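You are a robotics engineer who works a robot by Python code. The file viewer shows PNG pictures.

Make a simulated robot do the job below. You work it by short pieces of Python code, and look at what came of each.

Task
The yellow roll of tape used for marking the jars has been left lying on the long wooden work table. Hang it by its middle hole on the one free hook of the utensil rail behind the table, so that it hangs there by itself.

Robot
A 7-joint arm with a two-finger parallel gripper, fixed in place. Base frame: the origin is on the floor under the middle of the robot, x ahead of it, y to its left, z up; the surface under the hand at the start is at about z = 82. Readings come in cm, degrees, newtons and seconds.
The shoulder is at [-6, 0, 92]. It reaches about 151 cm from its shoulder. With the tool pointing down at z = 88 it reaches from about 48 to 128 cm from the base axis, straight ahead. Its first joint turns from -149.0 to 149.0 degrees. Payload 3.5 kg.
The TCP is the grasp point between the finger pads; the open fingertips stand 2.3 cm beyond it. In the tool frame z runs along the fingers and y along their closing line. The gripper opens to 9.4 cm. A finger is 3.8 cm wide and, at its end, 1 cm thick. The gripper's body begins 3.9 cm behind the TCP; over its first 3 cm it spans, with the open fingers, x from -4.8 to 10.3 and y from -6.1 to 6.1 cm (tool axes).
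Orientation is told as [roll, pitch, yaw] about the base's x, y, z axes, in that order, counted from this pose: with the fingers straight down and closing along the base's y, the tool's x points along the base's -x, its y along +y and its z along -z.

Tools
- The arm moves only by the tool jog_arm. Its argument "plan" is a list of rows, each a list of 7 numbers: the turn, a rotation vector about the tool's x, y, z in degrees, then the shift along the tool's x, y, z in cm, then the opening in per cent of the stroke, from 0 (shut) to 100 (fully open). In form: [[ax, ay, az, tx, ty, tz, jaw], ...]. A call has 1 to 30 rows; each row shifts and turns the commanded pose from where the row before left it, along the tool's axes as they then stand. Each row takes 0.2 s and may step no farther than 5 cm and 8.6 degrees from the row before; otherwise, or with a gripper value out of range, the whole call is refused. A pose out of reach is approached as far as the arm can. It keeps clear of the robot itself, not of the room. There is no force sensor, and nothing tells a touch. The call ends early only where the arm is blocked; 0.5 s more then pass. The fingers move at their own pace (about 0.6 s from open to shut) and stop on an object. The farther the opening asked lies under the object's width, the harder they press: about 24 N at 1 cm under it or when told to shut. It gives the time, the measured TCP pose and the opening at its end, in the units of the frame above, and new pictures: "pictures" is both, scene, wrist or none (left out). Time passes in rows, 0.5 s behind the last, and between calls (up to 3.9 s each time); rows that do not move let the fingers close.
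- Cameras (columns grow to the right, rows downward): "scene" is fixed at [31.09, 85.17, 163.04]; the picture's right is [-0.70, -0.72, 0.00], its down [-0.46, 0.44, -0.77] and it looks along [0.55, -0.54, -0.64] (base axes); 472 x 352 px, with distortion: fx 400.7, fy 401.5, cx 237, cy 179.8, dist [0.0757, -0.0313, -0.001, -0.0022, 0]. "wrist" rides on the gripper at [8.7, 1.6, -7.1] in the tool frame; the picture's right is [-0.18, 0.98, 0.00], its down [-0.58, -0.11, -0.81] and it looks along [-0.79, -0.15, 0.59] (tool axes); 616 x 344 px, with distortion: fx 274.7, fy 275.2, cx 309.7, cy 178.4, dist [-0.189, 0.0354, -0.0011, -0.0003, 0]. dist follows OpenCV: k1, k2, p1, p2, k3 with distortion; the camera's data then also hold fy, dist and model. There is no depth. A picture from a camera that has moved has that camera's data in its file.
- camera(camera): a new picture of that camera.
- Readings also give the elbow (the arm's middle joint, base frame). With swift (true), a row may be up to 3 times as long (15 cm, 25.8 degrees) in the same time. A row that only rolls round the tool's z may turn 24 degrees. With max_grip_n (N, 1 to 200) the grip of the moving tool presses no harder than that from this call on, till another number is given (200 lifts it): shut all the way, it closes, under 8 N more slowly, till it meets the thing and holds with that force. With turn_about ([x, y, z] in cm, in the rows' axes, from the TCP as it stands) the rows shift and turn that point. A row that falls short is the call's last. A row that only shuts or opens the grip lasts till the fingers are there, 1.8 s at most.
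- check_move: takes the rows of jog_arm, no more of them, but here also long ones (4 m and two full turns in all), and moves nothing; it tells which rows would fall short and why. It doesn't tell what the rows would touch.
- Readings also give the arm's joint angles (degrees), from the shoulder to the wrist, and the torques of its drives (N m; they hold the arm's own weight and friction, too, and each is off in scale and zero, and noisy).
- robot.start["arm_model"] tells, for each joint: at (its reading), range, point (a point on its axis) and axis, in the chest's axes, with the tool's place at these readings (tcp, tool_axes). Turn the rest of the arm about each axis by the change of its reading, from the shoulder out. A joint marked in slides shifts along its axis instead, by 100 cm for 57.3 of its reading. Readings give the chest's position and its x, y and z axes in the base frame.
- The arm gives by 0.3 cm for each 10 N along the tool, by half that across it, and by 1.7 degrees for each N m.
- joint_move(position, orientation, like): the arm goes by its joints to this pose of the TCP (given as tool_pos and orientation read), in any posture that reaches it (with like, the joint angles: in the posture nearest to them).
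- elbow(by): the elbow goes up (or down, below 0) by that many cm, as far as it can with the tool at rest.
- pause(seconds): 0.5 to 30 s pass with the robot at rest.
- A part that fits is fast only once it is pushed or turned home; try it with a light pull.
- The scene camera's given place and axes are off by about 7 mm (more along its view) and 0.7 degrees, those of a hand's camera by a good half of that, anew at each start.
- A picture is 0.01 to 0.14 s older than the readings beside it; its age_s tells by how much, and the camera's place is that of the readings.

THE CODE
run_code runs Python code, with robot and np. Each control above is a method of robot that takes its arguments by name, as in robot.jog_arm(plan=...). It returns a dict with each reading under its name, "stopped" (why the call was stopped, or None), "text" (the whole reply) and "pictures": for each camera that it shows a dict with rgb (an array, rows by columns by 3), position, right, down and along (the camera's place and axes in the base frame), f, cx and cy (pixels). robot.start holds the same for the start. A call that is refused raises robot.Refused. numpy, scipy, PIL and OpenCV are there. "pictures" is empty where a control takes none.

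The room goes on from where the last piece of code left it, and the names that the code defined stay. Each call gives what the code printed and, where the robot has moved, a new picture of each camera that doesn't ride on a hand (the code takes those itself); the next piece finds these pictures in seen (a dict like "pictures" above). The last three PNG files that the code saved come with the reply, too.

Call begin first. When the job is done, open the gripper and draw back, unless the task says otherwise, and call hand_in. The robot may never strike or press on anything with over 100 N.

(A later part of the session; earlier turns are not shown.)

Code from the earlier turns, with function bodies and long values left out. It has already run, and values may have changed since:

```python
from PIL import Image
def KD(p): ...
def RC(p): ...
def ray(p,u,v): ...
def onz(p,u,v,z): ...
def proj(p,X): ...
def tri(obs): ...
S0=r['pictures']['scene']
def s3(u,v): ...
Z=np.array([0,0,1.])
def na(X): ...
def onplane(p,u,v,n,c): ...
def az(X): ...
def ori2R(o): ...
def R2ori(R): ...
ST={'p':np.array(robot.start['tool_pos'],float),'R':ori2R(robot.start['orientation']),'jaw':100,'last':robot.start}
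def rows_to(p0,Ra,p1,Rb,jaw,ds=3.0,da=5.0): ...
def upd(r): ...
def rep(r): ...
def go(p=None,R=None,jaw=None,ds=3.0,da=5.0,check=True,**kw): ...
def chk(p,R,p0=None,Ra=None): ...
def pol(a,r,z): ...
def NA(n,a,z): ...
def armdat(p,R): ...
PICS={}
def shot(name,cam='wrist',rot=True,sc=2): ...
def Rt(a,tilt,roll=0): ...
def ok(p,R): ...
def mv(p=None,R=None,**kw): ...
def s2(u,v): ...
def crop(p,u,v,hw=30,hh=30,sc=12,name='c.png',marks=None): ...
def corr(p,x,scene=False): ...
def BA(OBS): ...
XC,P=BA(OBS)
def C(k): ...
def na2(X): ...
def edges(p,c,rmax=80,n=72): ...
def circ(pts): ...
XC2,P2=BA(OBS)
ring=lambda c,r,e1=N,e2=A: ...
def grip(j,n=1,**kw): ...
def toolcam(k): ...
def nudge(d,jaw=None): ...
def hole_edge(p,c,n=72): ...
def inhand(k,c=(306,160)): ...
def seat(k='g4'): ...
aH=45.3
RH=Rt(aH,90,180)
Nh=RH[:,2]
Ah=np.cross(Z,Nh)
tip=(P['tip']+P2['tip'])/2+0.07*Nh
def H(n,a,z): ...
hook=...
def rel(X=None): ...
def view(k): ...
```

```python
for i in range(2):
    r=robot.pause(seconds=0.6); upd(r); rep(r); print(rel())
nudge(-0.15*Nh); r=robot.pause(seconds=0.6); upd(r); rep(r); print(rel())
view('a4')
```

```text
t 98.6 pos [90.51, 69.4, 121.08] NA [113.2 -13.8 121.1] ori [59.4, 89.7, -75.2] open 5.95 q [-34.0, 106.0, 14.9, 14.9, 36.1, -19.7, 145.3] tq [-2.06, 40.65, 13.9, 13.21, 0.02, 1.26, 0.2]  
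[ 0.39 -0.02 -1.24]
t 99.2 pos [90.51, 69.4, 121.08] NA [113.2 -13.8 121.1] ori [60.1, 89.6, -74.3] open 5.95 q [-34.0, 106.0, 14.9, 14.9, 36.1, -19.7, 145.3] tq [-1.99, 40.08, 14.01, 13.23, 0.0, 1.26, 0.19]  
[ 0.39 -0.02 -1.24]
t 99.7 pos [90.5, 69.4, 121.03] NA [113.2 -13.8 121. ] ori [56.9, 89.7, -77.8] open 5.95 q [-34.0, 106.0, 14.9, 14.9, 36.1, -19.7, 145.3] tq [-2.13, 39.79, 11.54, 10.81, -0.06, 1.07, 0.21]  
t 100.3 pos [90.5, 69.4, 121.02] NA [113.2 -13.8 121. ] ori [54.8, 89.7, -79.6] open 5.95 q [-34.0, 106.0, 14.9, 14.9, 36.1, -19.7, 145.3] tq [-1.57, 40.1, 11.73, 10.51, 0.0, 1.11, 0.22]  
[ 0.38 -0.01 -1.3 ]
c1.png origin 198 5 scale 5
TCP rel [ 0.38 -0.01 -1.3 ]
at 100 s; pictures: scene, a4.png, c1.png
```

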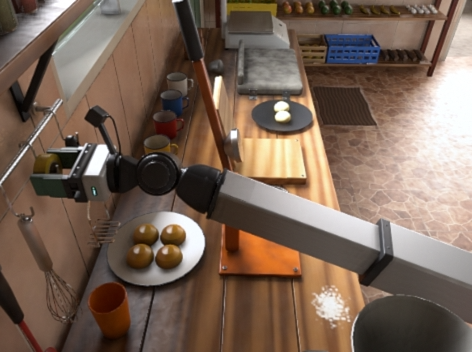

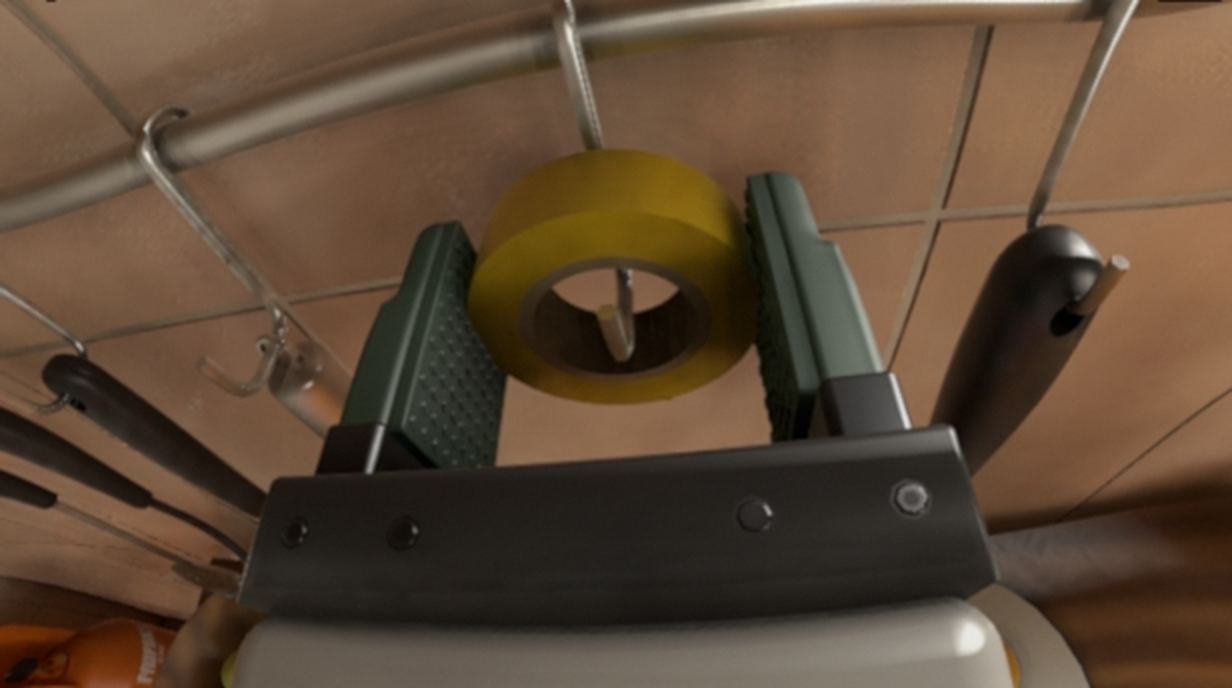

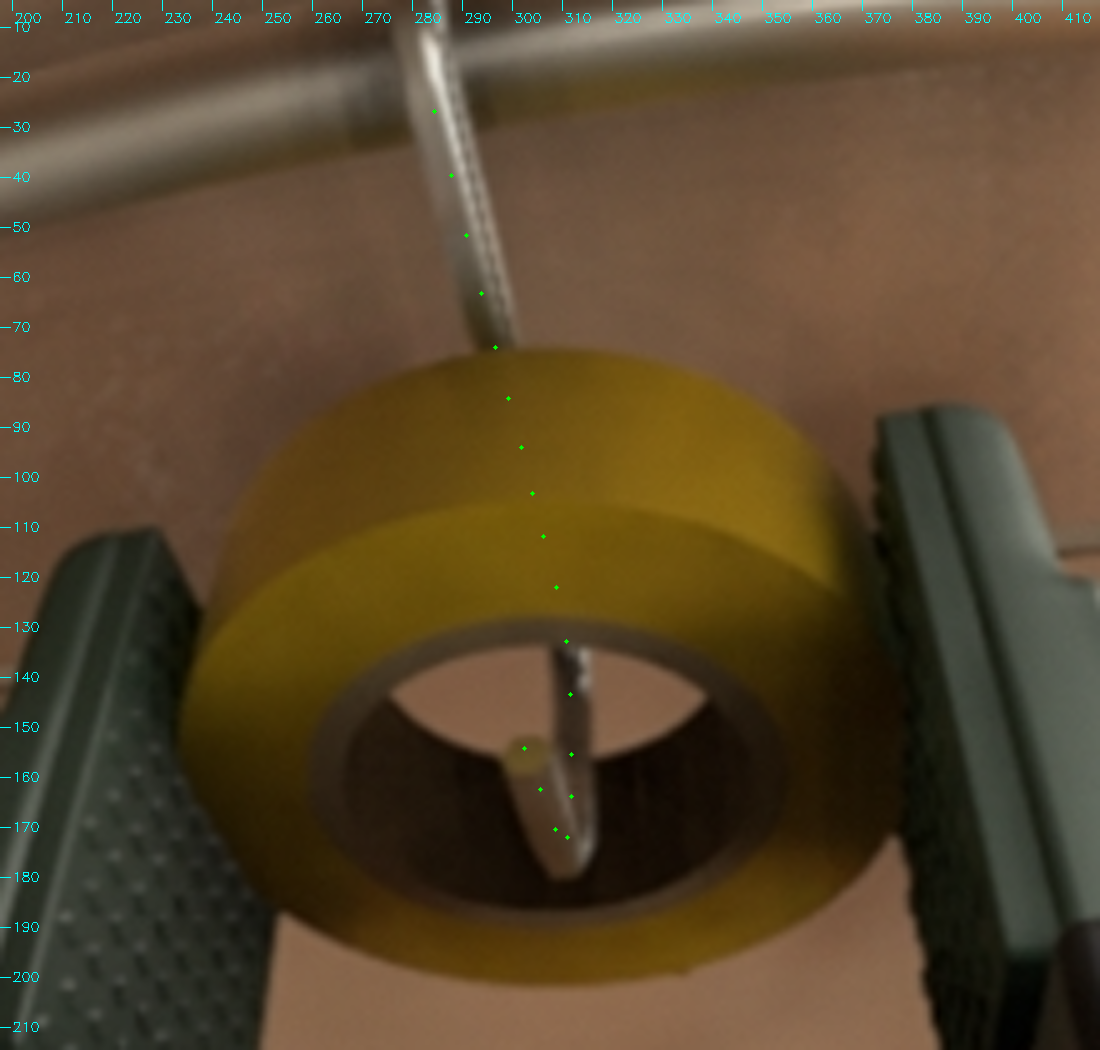

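```python
nudge(-0.1*Nh); print(rel())
for i in range(3):
    r=nudge([0,0,-0.35]); print(rel())
    if r['joint torques'][1]<36.5 or abs(r['joint torques'][2]-11.3)>2.5: break
view('a5')
```

```text
t 100.8 pos [90.33, 69.32, 121.02] NA [113.  -13.7 121. ] ori [53.1, 89.7, -81.3] open 5.95 q [-34.0, 106.0, 14.9, 14.8, 36.0, -19.8, 145.3] tq [-1.5, 40.12, 11.73, 10.77, 0.03, 1.15, 0.19]  
[ 0.21  0.06 -1.3 ]
t 101.4 pos [90.38, 69.29, 120.74] NA [113.  -13.8 120.7] ori [55.5, 89.7, -79.0] open 5.95 q [-34.0, 105.9, 14.8, 14.8, 36.4, -19.6, 145.0] tq [-1.93, 40.48, 10.94, 10.88, -0.08, 1.09, 0.22]  
[ 0.22 -0.   -1.58]
t 101.9 pos [90.37, 69.35, 120.27] NA [113.1 -13.7 120.3] ori [52.1, 89.8, -82.4] open 5.95 q [-34.0, 105.7, 14.8, 14.8, 36.8, -19.4, 144.6] tq [-1.76, 40.73, 10.59, 10.93, 0.08, 1.23, 0.19]  
[ 0.26  0.05 -2.05]
t 102.5 pos [90.31, 69.23, 119.96] NA [113.  -13.8 120. ] ori [53.1, 89.7, -81.3] open 5.95 q [-34.0, 105.5, 14.8, 14.7, 37.0, -19.3, 144.3] tq [-1.72, 40.61, 10.58, 10.41, 0.06, 1.16, 0.15]  
[ 0.13  0.01 -2.36]
c1.png origin 198 5 scale 5
TCP rel [ 0.13  0.01 -2.36]
at 103 s; pictures: scene, a5.png, c1.png
```

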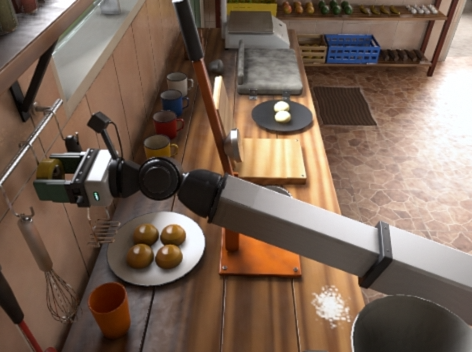

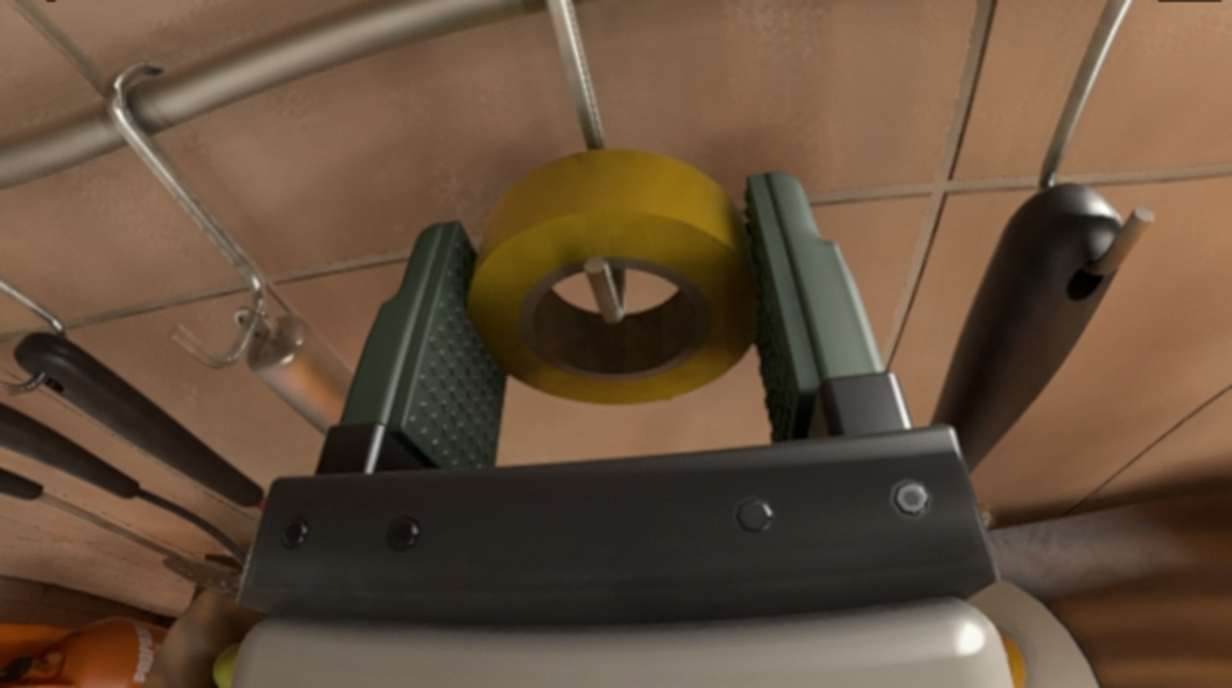

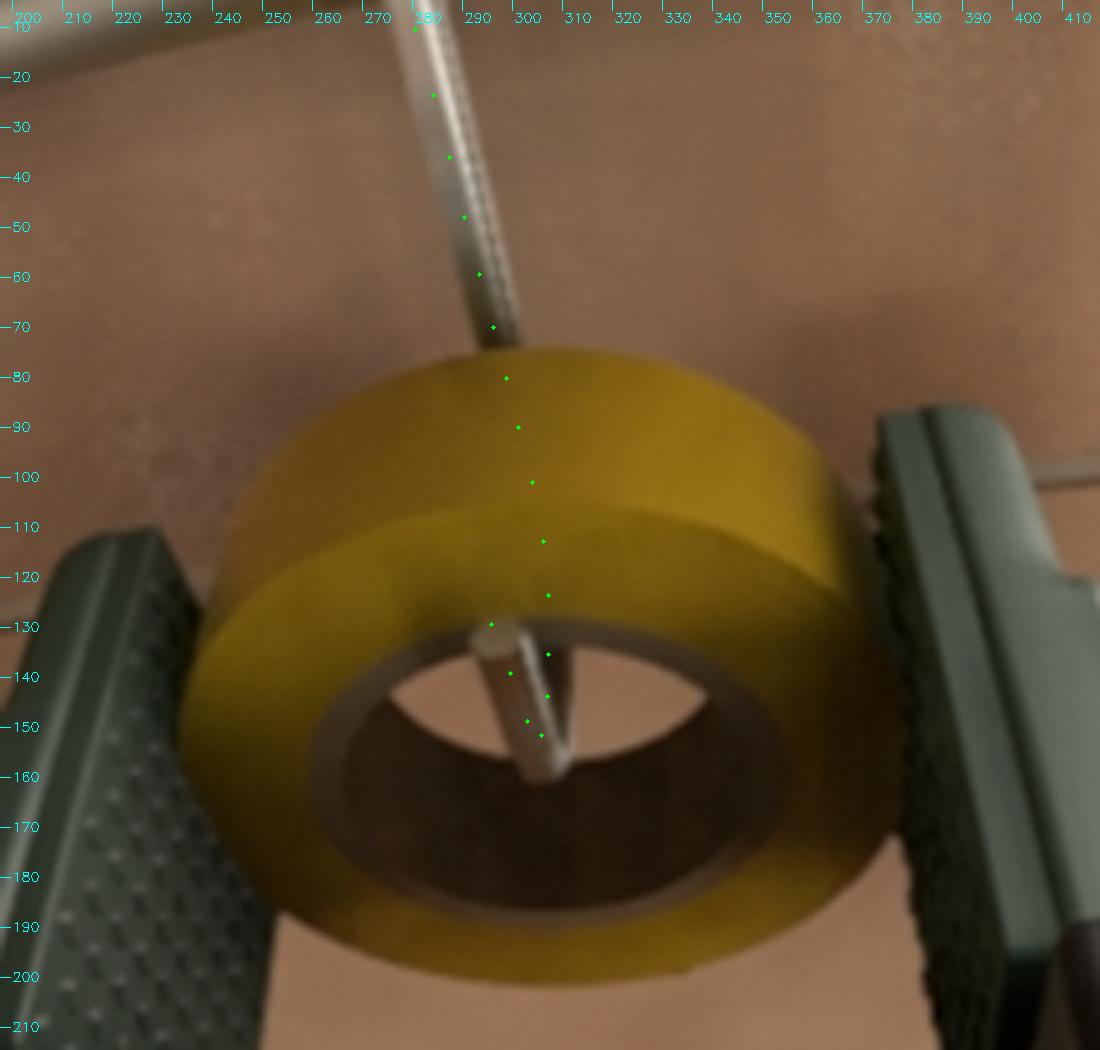

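```python
for i in range(6):
    r=nudge([0,0,-0.18]); print(rel())
    tq=r['joint torques']
    if tq[1]<38.3 or abs(tq[2]-10.7)>2.0 or tq[5]<0.85 or rel()[2]<-3.3: break
view('a6')
```

```text
t 103.2 pos [90.46, 69.16, 119.74] NA [113.  -13.9 119.7] ori [55.4, 89.7, -79.3] open 5.95 q [-34.0, 105.4, 14.8, 14.7, 37.3, -19.3, 144.0] tq [-1.52, 40.0, 10.69, 10.28, 0.07, 1.15, 0.16]  
[ 0.18 -0.15 -2.58]
t 103.7 pos [90.36, 69.2, 119.59] NA [113.  -13.8 119.6] ori [56.5, 89.8, -78.2] open 5.95 q [-34.0, 105.3, 14.7, 14.7, 37.4, -19.2, 143.9] tq [-1.74, 39.96, 10.56, 10.12, 0.06, 1.2, 0.15]  
[ 0.14 -0.05 -2.73]
t 104.4 pos [90.39, 69.29, 119.49] NA [113.1 -13.8 119.5] ori [55.4, 89.7, -79.1] open 5.95 q [-34.0, 105.2, 14.8, 14.7, 37.5, -19.1, 143.8] tq [-1.8, 39.8, 10.49, 9.94, 0.03, 1.2, 0.16]  
[ 0.23 -0.01 -2.83]
t 104.9 pos [90.42, 69.25, 119.2] NA [113.  -13.9 119.2] ori [56.3, 89.7, -78.2] open 5.95 q [-34.0, 105.1, 14.7, 14.7, 37.7, -19.0, 143.6] tq [-1.71, 40.21, 10.58, 9.66, 0.08, 1.2, 0.17]  
[ 0.22 -0.06 -3.12]
t 105.4 pos [90.33, 69.25, 119.18] NA [113.  -13.8 119.2] ori [75.3, 89.7, -59.2] open 5.95 q [-34.0, 105.1, 14.7, 14.7, 38.0, -18.9, 143.3] tq [-1.83, 37.4, 10.39, 9.84, -0.02, 0.89, 0.2]  
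[ 0.16  0.01 -3.14]
c1.png origin 198 5 scale 5
TCP rel [ 0.16  0.01 -3.14]
at 105 s; pictures: scene, a6.png, c1.png
```

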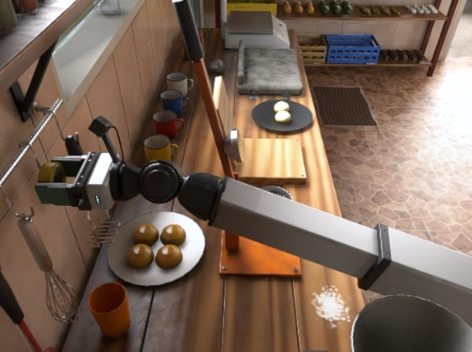

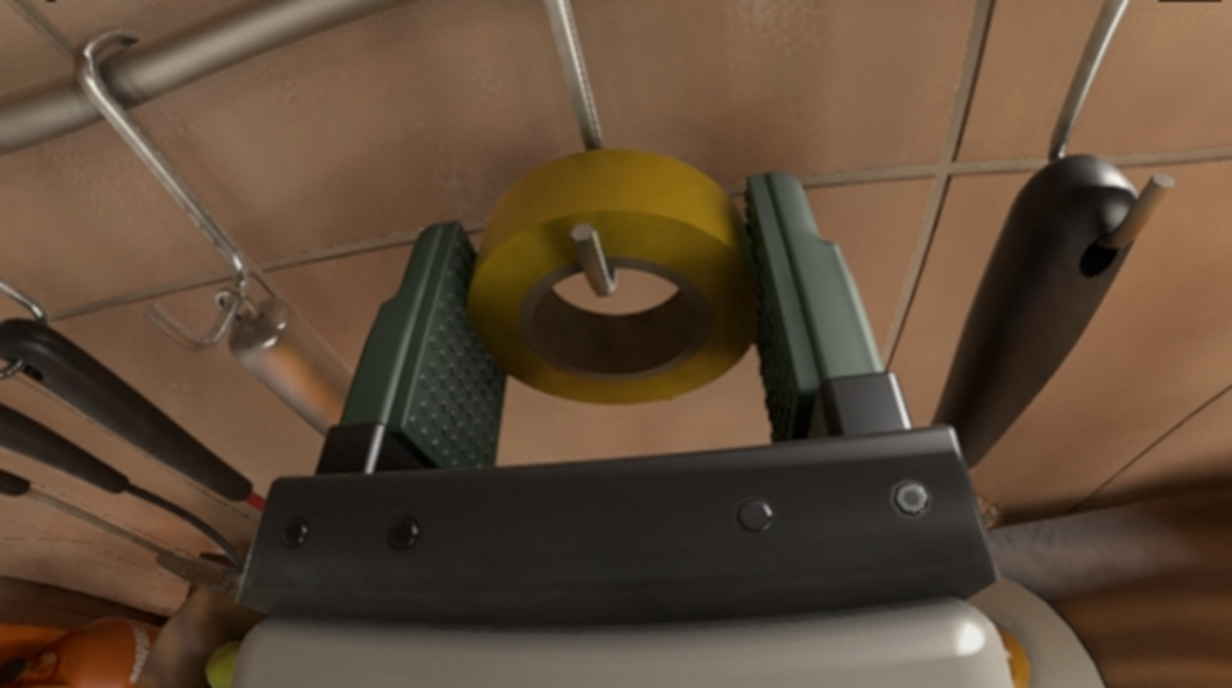

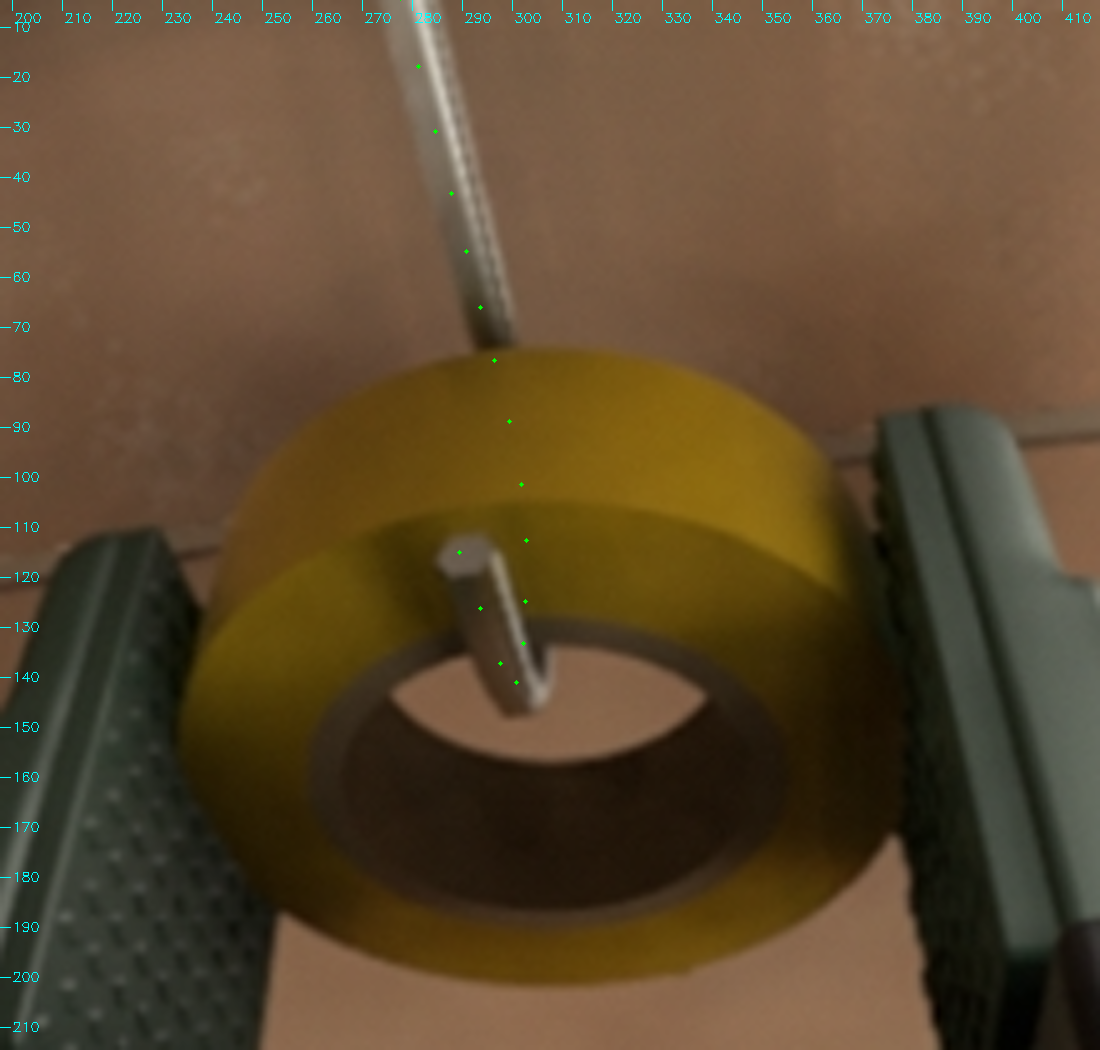

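```python
nudge([0,0,0.05])
r=robot.jog_arm(plan=[[0,0,0,0,0,0,j] for j in (55,60,64,68,72,78,85,85)]); ST['jaw']=85; upd(r); rep(r)
r=robot.pause(seconds=1.5); upd(r); rep(r)
shot('r1')
```

```text
t 105.9 pos [90.32, 69.25, 119.18] NA [113.  -13.8 119.2] ori [75.3, 89.7, -59.2] open 5.95 q [-34.0, 105.0, 14.7, 14.7, 38.0, -18.9, 143.3] tq [-1.8, 36.74, 10.55, 9.85, -0.06, 0.76, 0.18]  
t 108.3 pos [90.28, 69.38, 119.19] NA [113.  -13.7 119.2] ori [36.9, 89.3, -97.6] open 7.97 q [-34.0, 105.1, 14.7, 14.7, 36.9, -19.4, 144.2] tq [-1.76, 39.75, 10.73, 10.21, 0.0, 1.09, 0.19]  
t 109.8 pos [90.28, 69.38, 119.19] NA [113.  -13.7 119.2] ori [36.9, 89.4, -97.6] open 7.97 q [-34.0, 105.1, 14.7, 14.7, 36.9, -19.4, 144.2] tq [-1.61, 39.79, 10.7, 10.43, -0.03, 1.09, 0.19]
at 110 s; pictures: scene, r1.png
```

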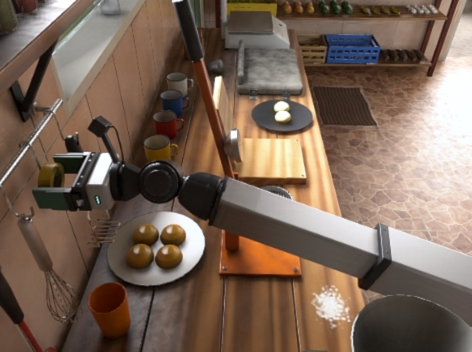

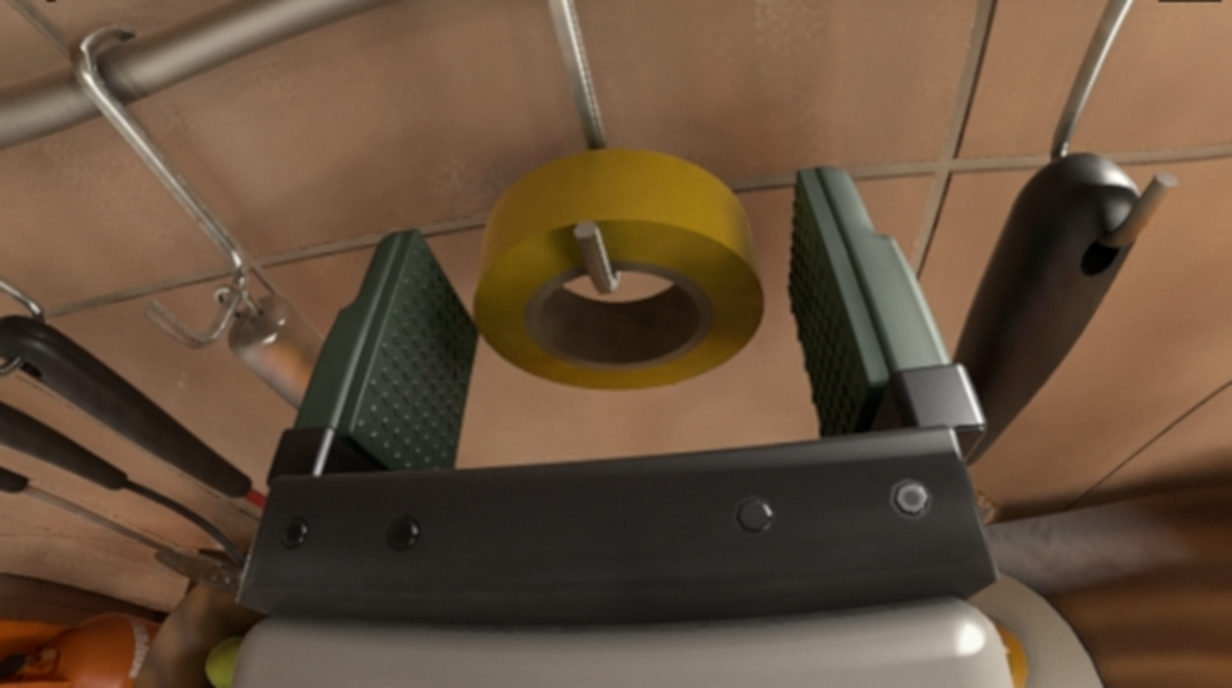

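```python
mv(H(-5,0,-3.1),RH,ds=0.8)
mv(H(-9,0,-2),RH,ds=1.5,jaw=100); shot('r2')
mv(H(-9,0,-2),Rt(aH,90,90),da=7)
r=robot.pause(seconds=3); upd(r); shot('r3')
```

```text
t 111.7 pos [87.04, 65.39, 119.18] NA [107.9 -14.2 119.2] ori [154.1, 89.7, 19.6] open 7.97 q [-33.3, 105.7, 13.3, 13.3, 39.2, -19.6, 142.5] tq [-1.9, 37.41, 10.96, 10.18, 0.06, 0.99, 0.16]  
  ERR 0.39 0.36
t 112.6 pos [83.71, 62.65, 120.37] NA [103.6 -13.9 120.4] ori [4.7, 89.8, -130.1] open 9.36 q [-33.0, 107.1, 12.3, 12.2, 36.1, -21.0, 145.8] tq [-1.99, 35.7, 12.32, 11.4, 0.08, 1.03, 0.18]  
t 115.7 pos [83.83, 62.8, 120.16] NA [103.8 -13.8 120.2] ori [90.1, 0.2, -44.9] open 9.36 q [-33.0, 107.0, 12.3, 12.3, 36.7, -20.7, 55.4] tq [-1.31, 35.89, 11.66, 10.86, 0.04, 1.03, 0.25]
at 119 s; pictures: scene, r2.png, r3.png
```

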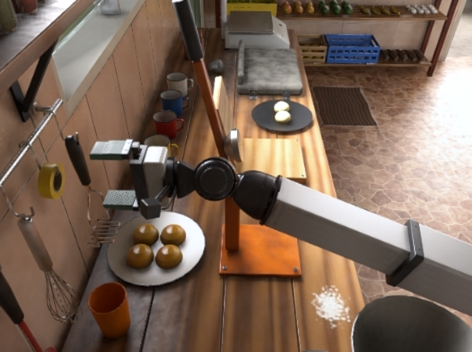

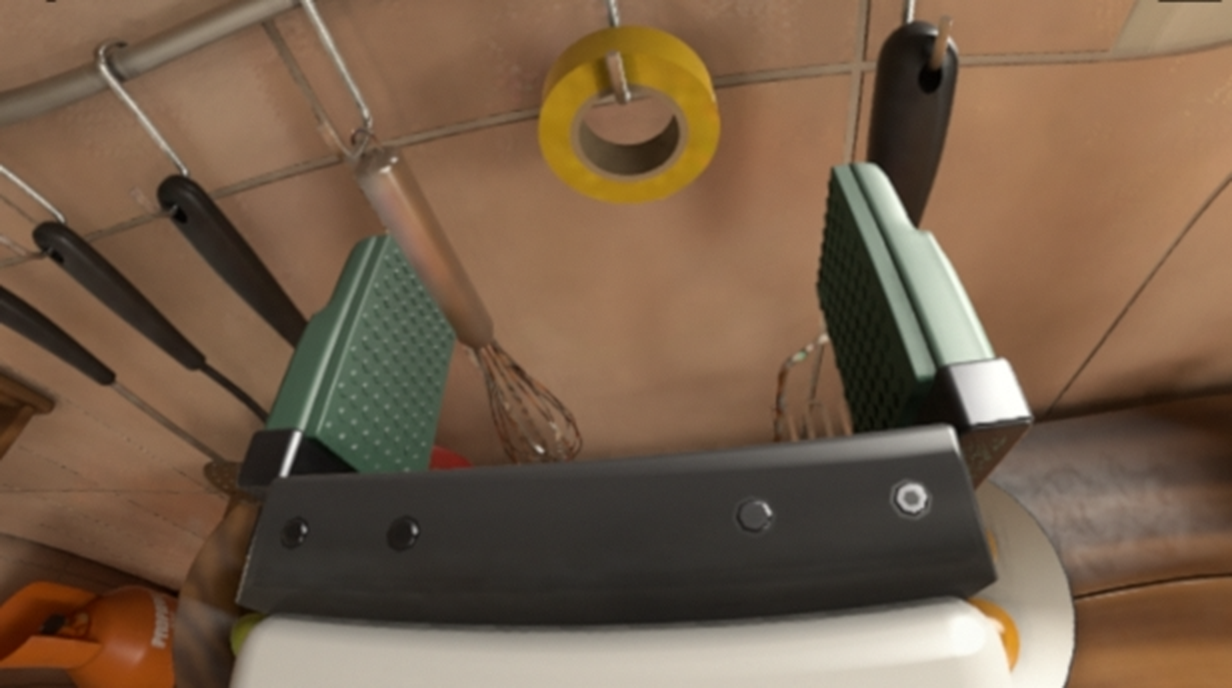

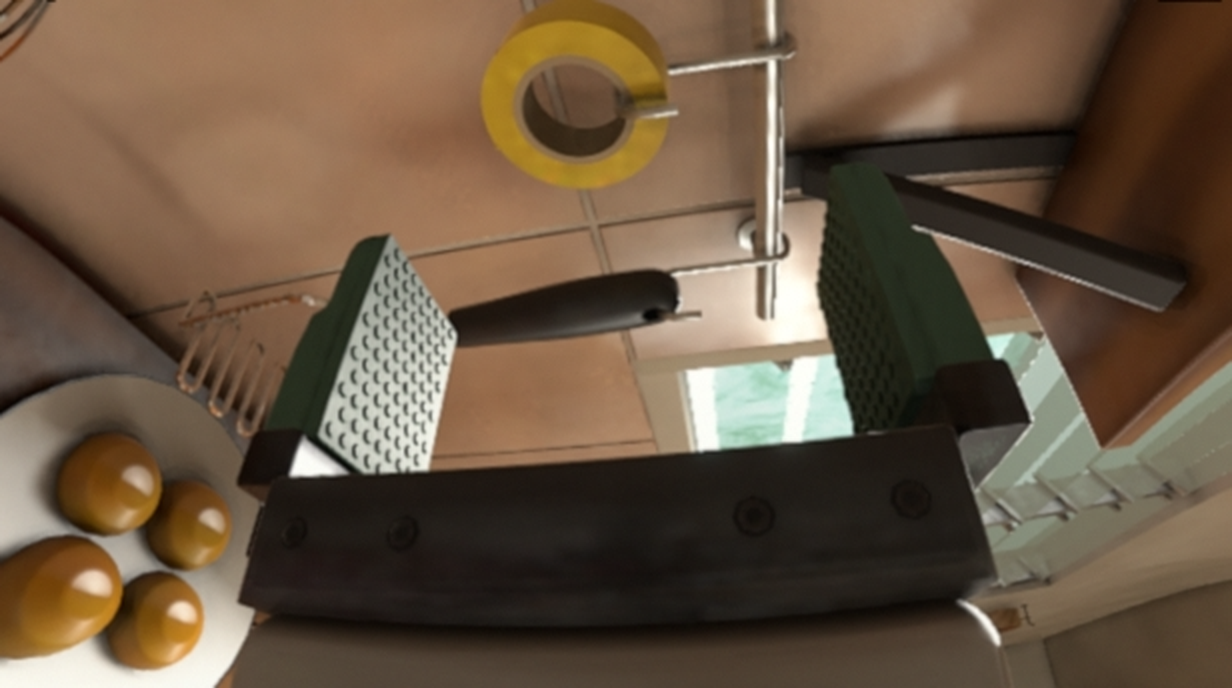

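```python
mv(NA(80,-13.5,120),Rt(aH,85,90),ds=2.5)
r=robot.pause(seconds=4); upd(r); rep(r)
p=robot.camera(camera='scene')['pictures']['scene']
Image.fromarray(np.hstack([S0['rgb'],p['rgb']])).resize((1888,704),Image.LANCZOS).save('cmp.png')
```

```text
t 121.2 pos [66.79, 46.16, 119.96] NA [ 80.  -13.8 120. ] ori [84.8, -0.2, -44.3] open 9.36 q [-29.1, 113.0, 6.2, 6.2, 32.1, -32.5, 60.4] tq [-2.2, 27.05, 16.37, 13.93, 0.08, 1.22, 0.23]  
t 125.2 pos [66.8, 46.17, 119.96] NA [ 80.  -13.8 120. ] ori [84.8, -0.1, -44.3] open 9.36 q [-29.1, 113.0, 6.2, 6.2, 32.1, -32.5, 60.4] tq [-1.68, 27.18, 16.09, 13.63, 0.1, 1.13, 0.22]
at 125 s; pictures: scene, cmp.png
```

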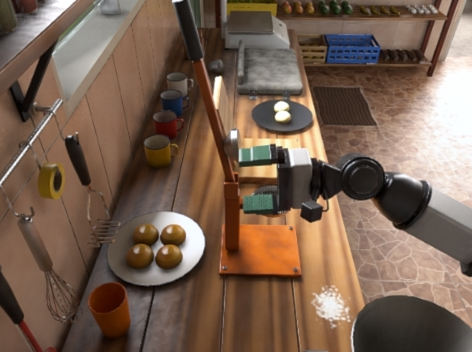

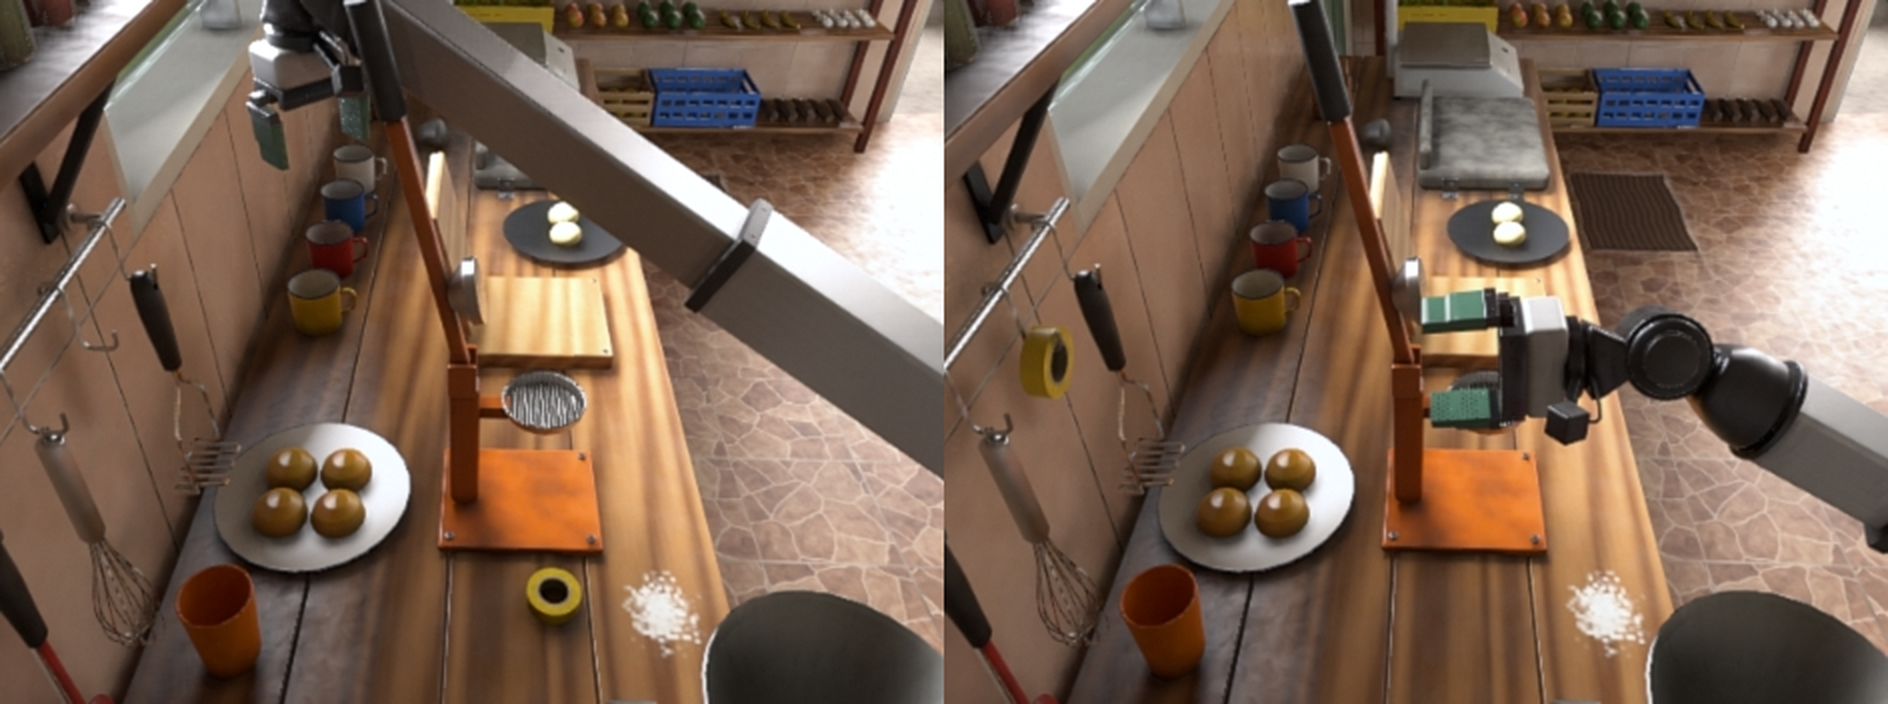

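Request:
hand_in()

```text
Handed in.
```

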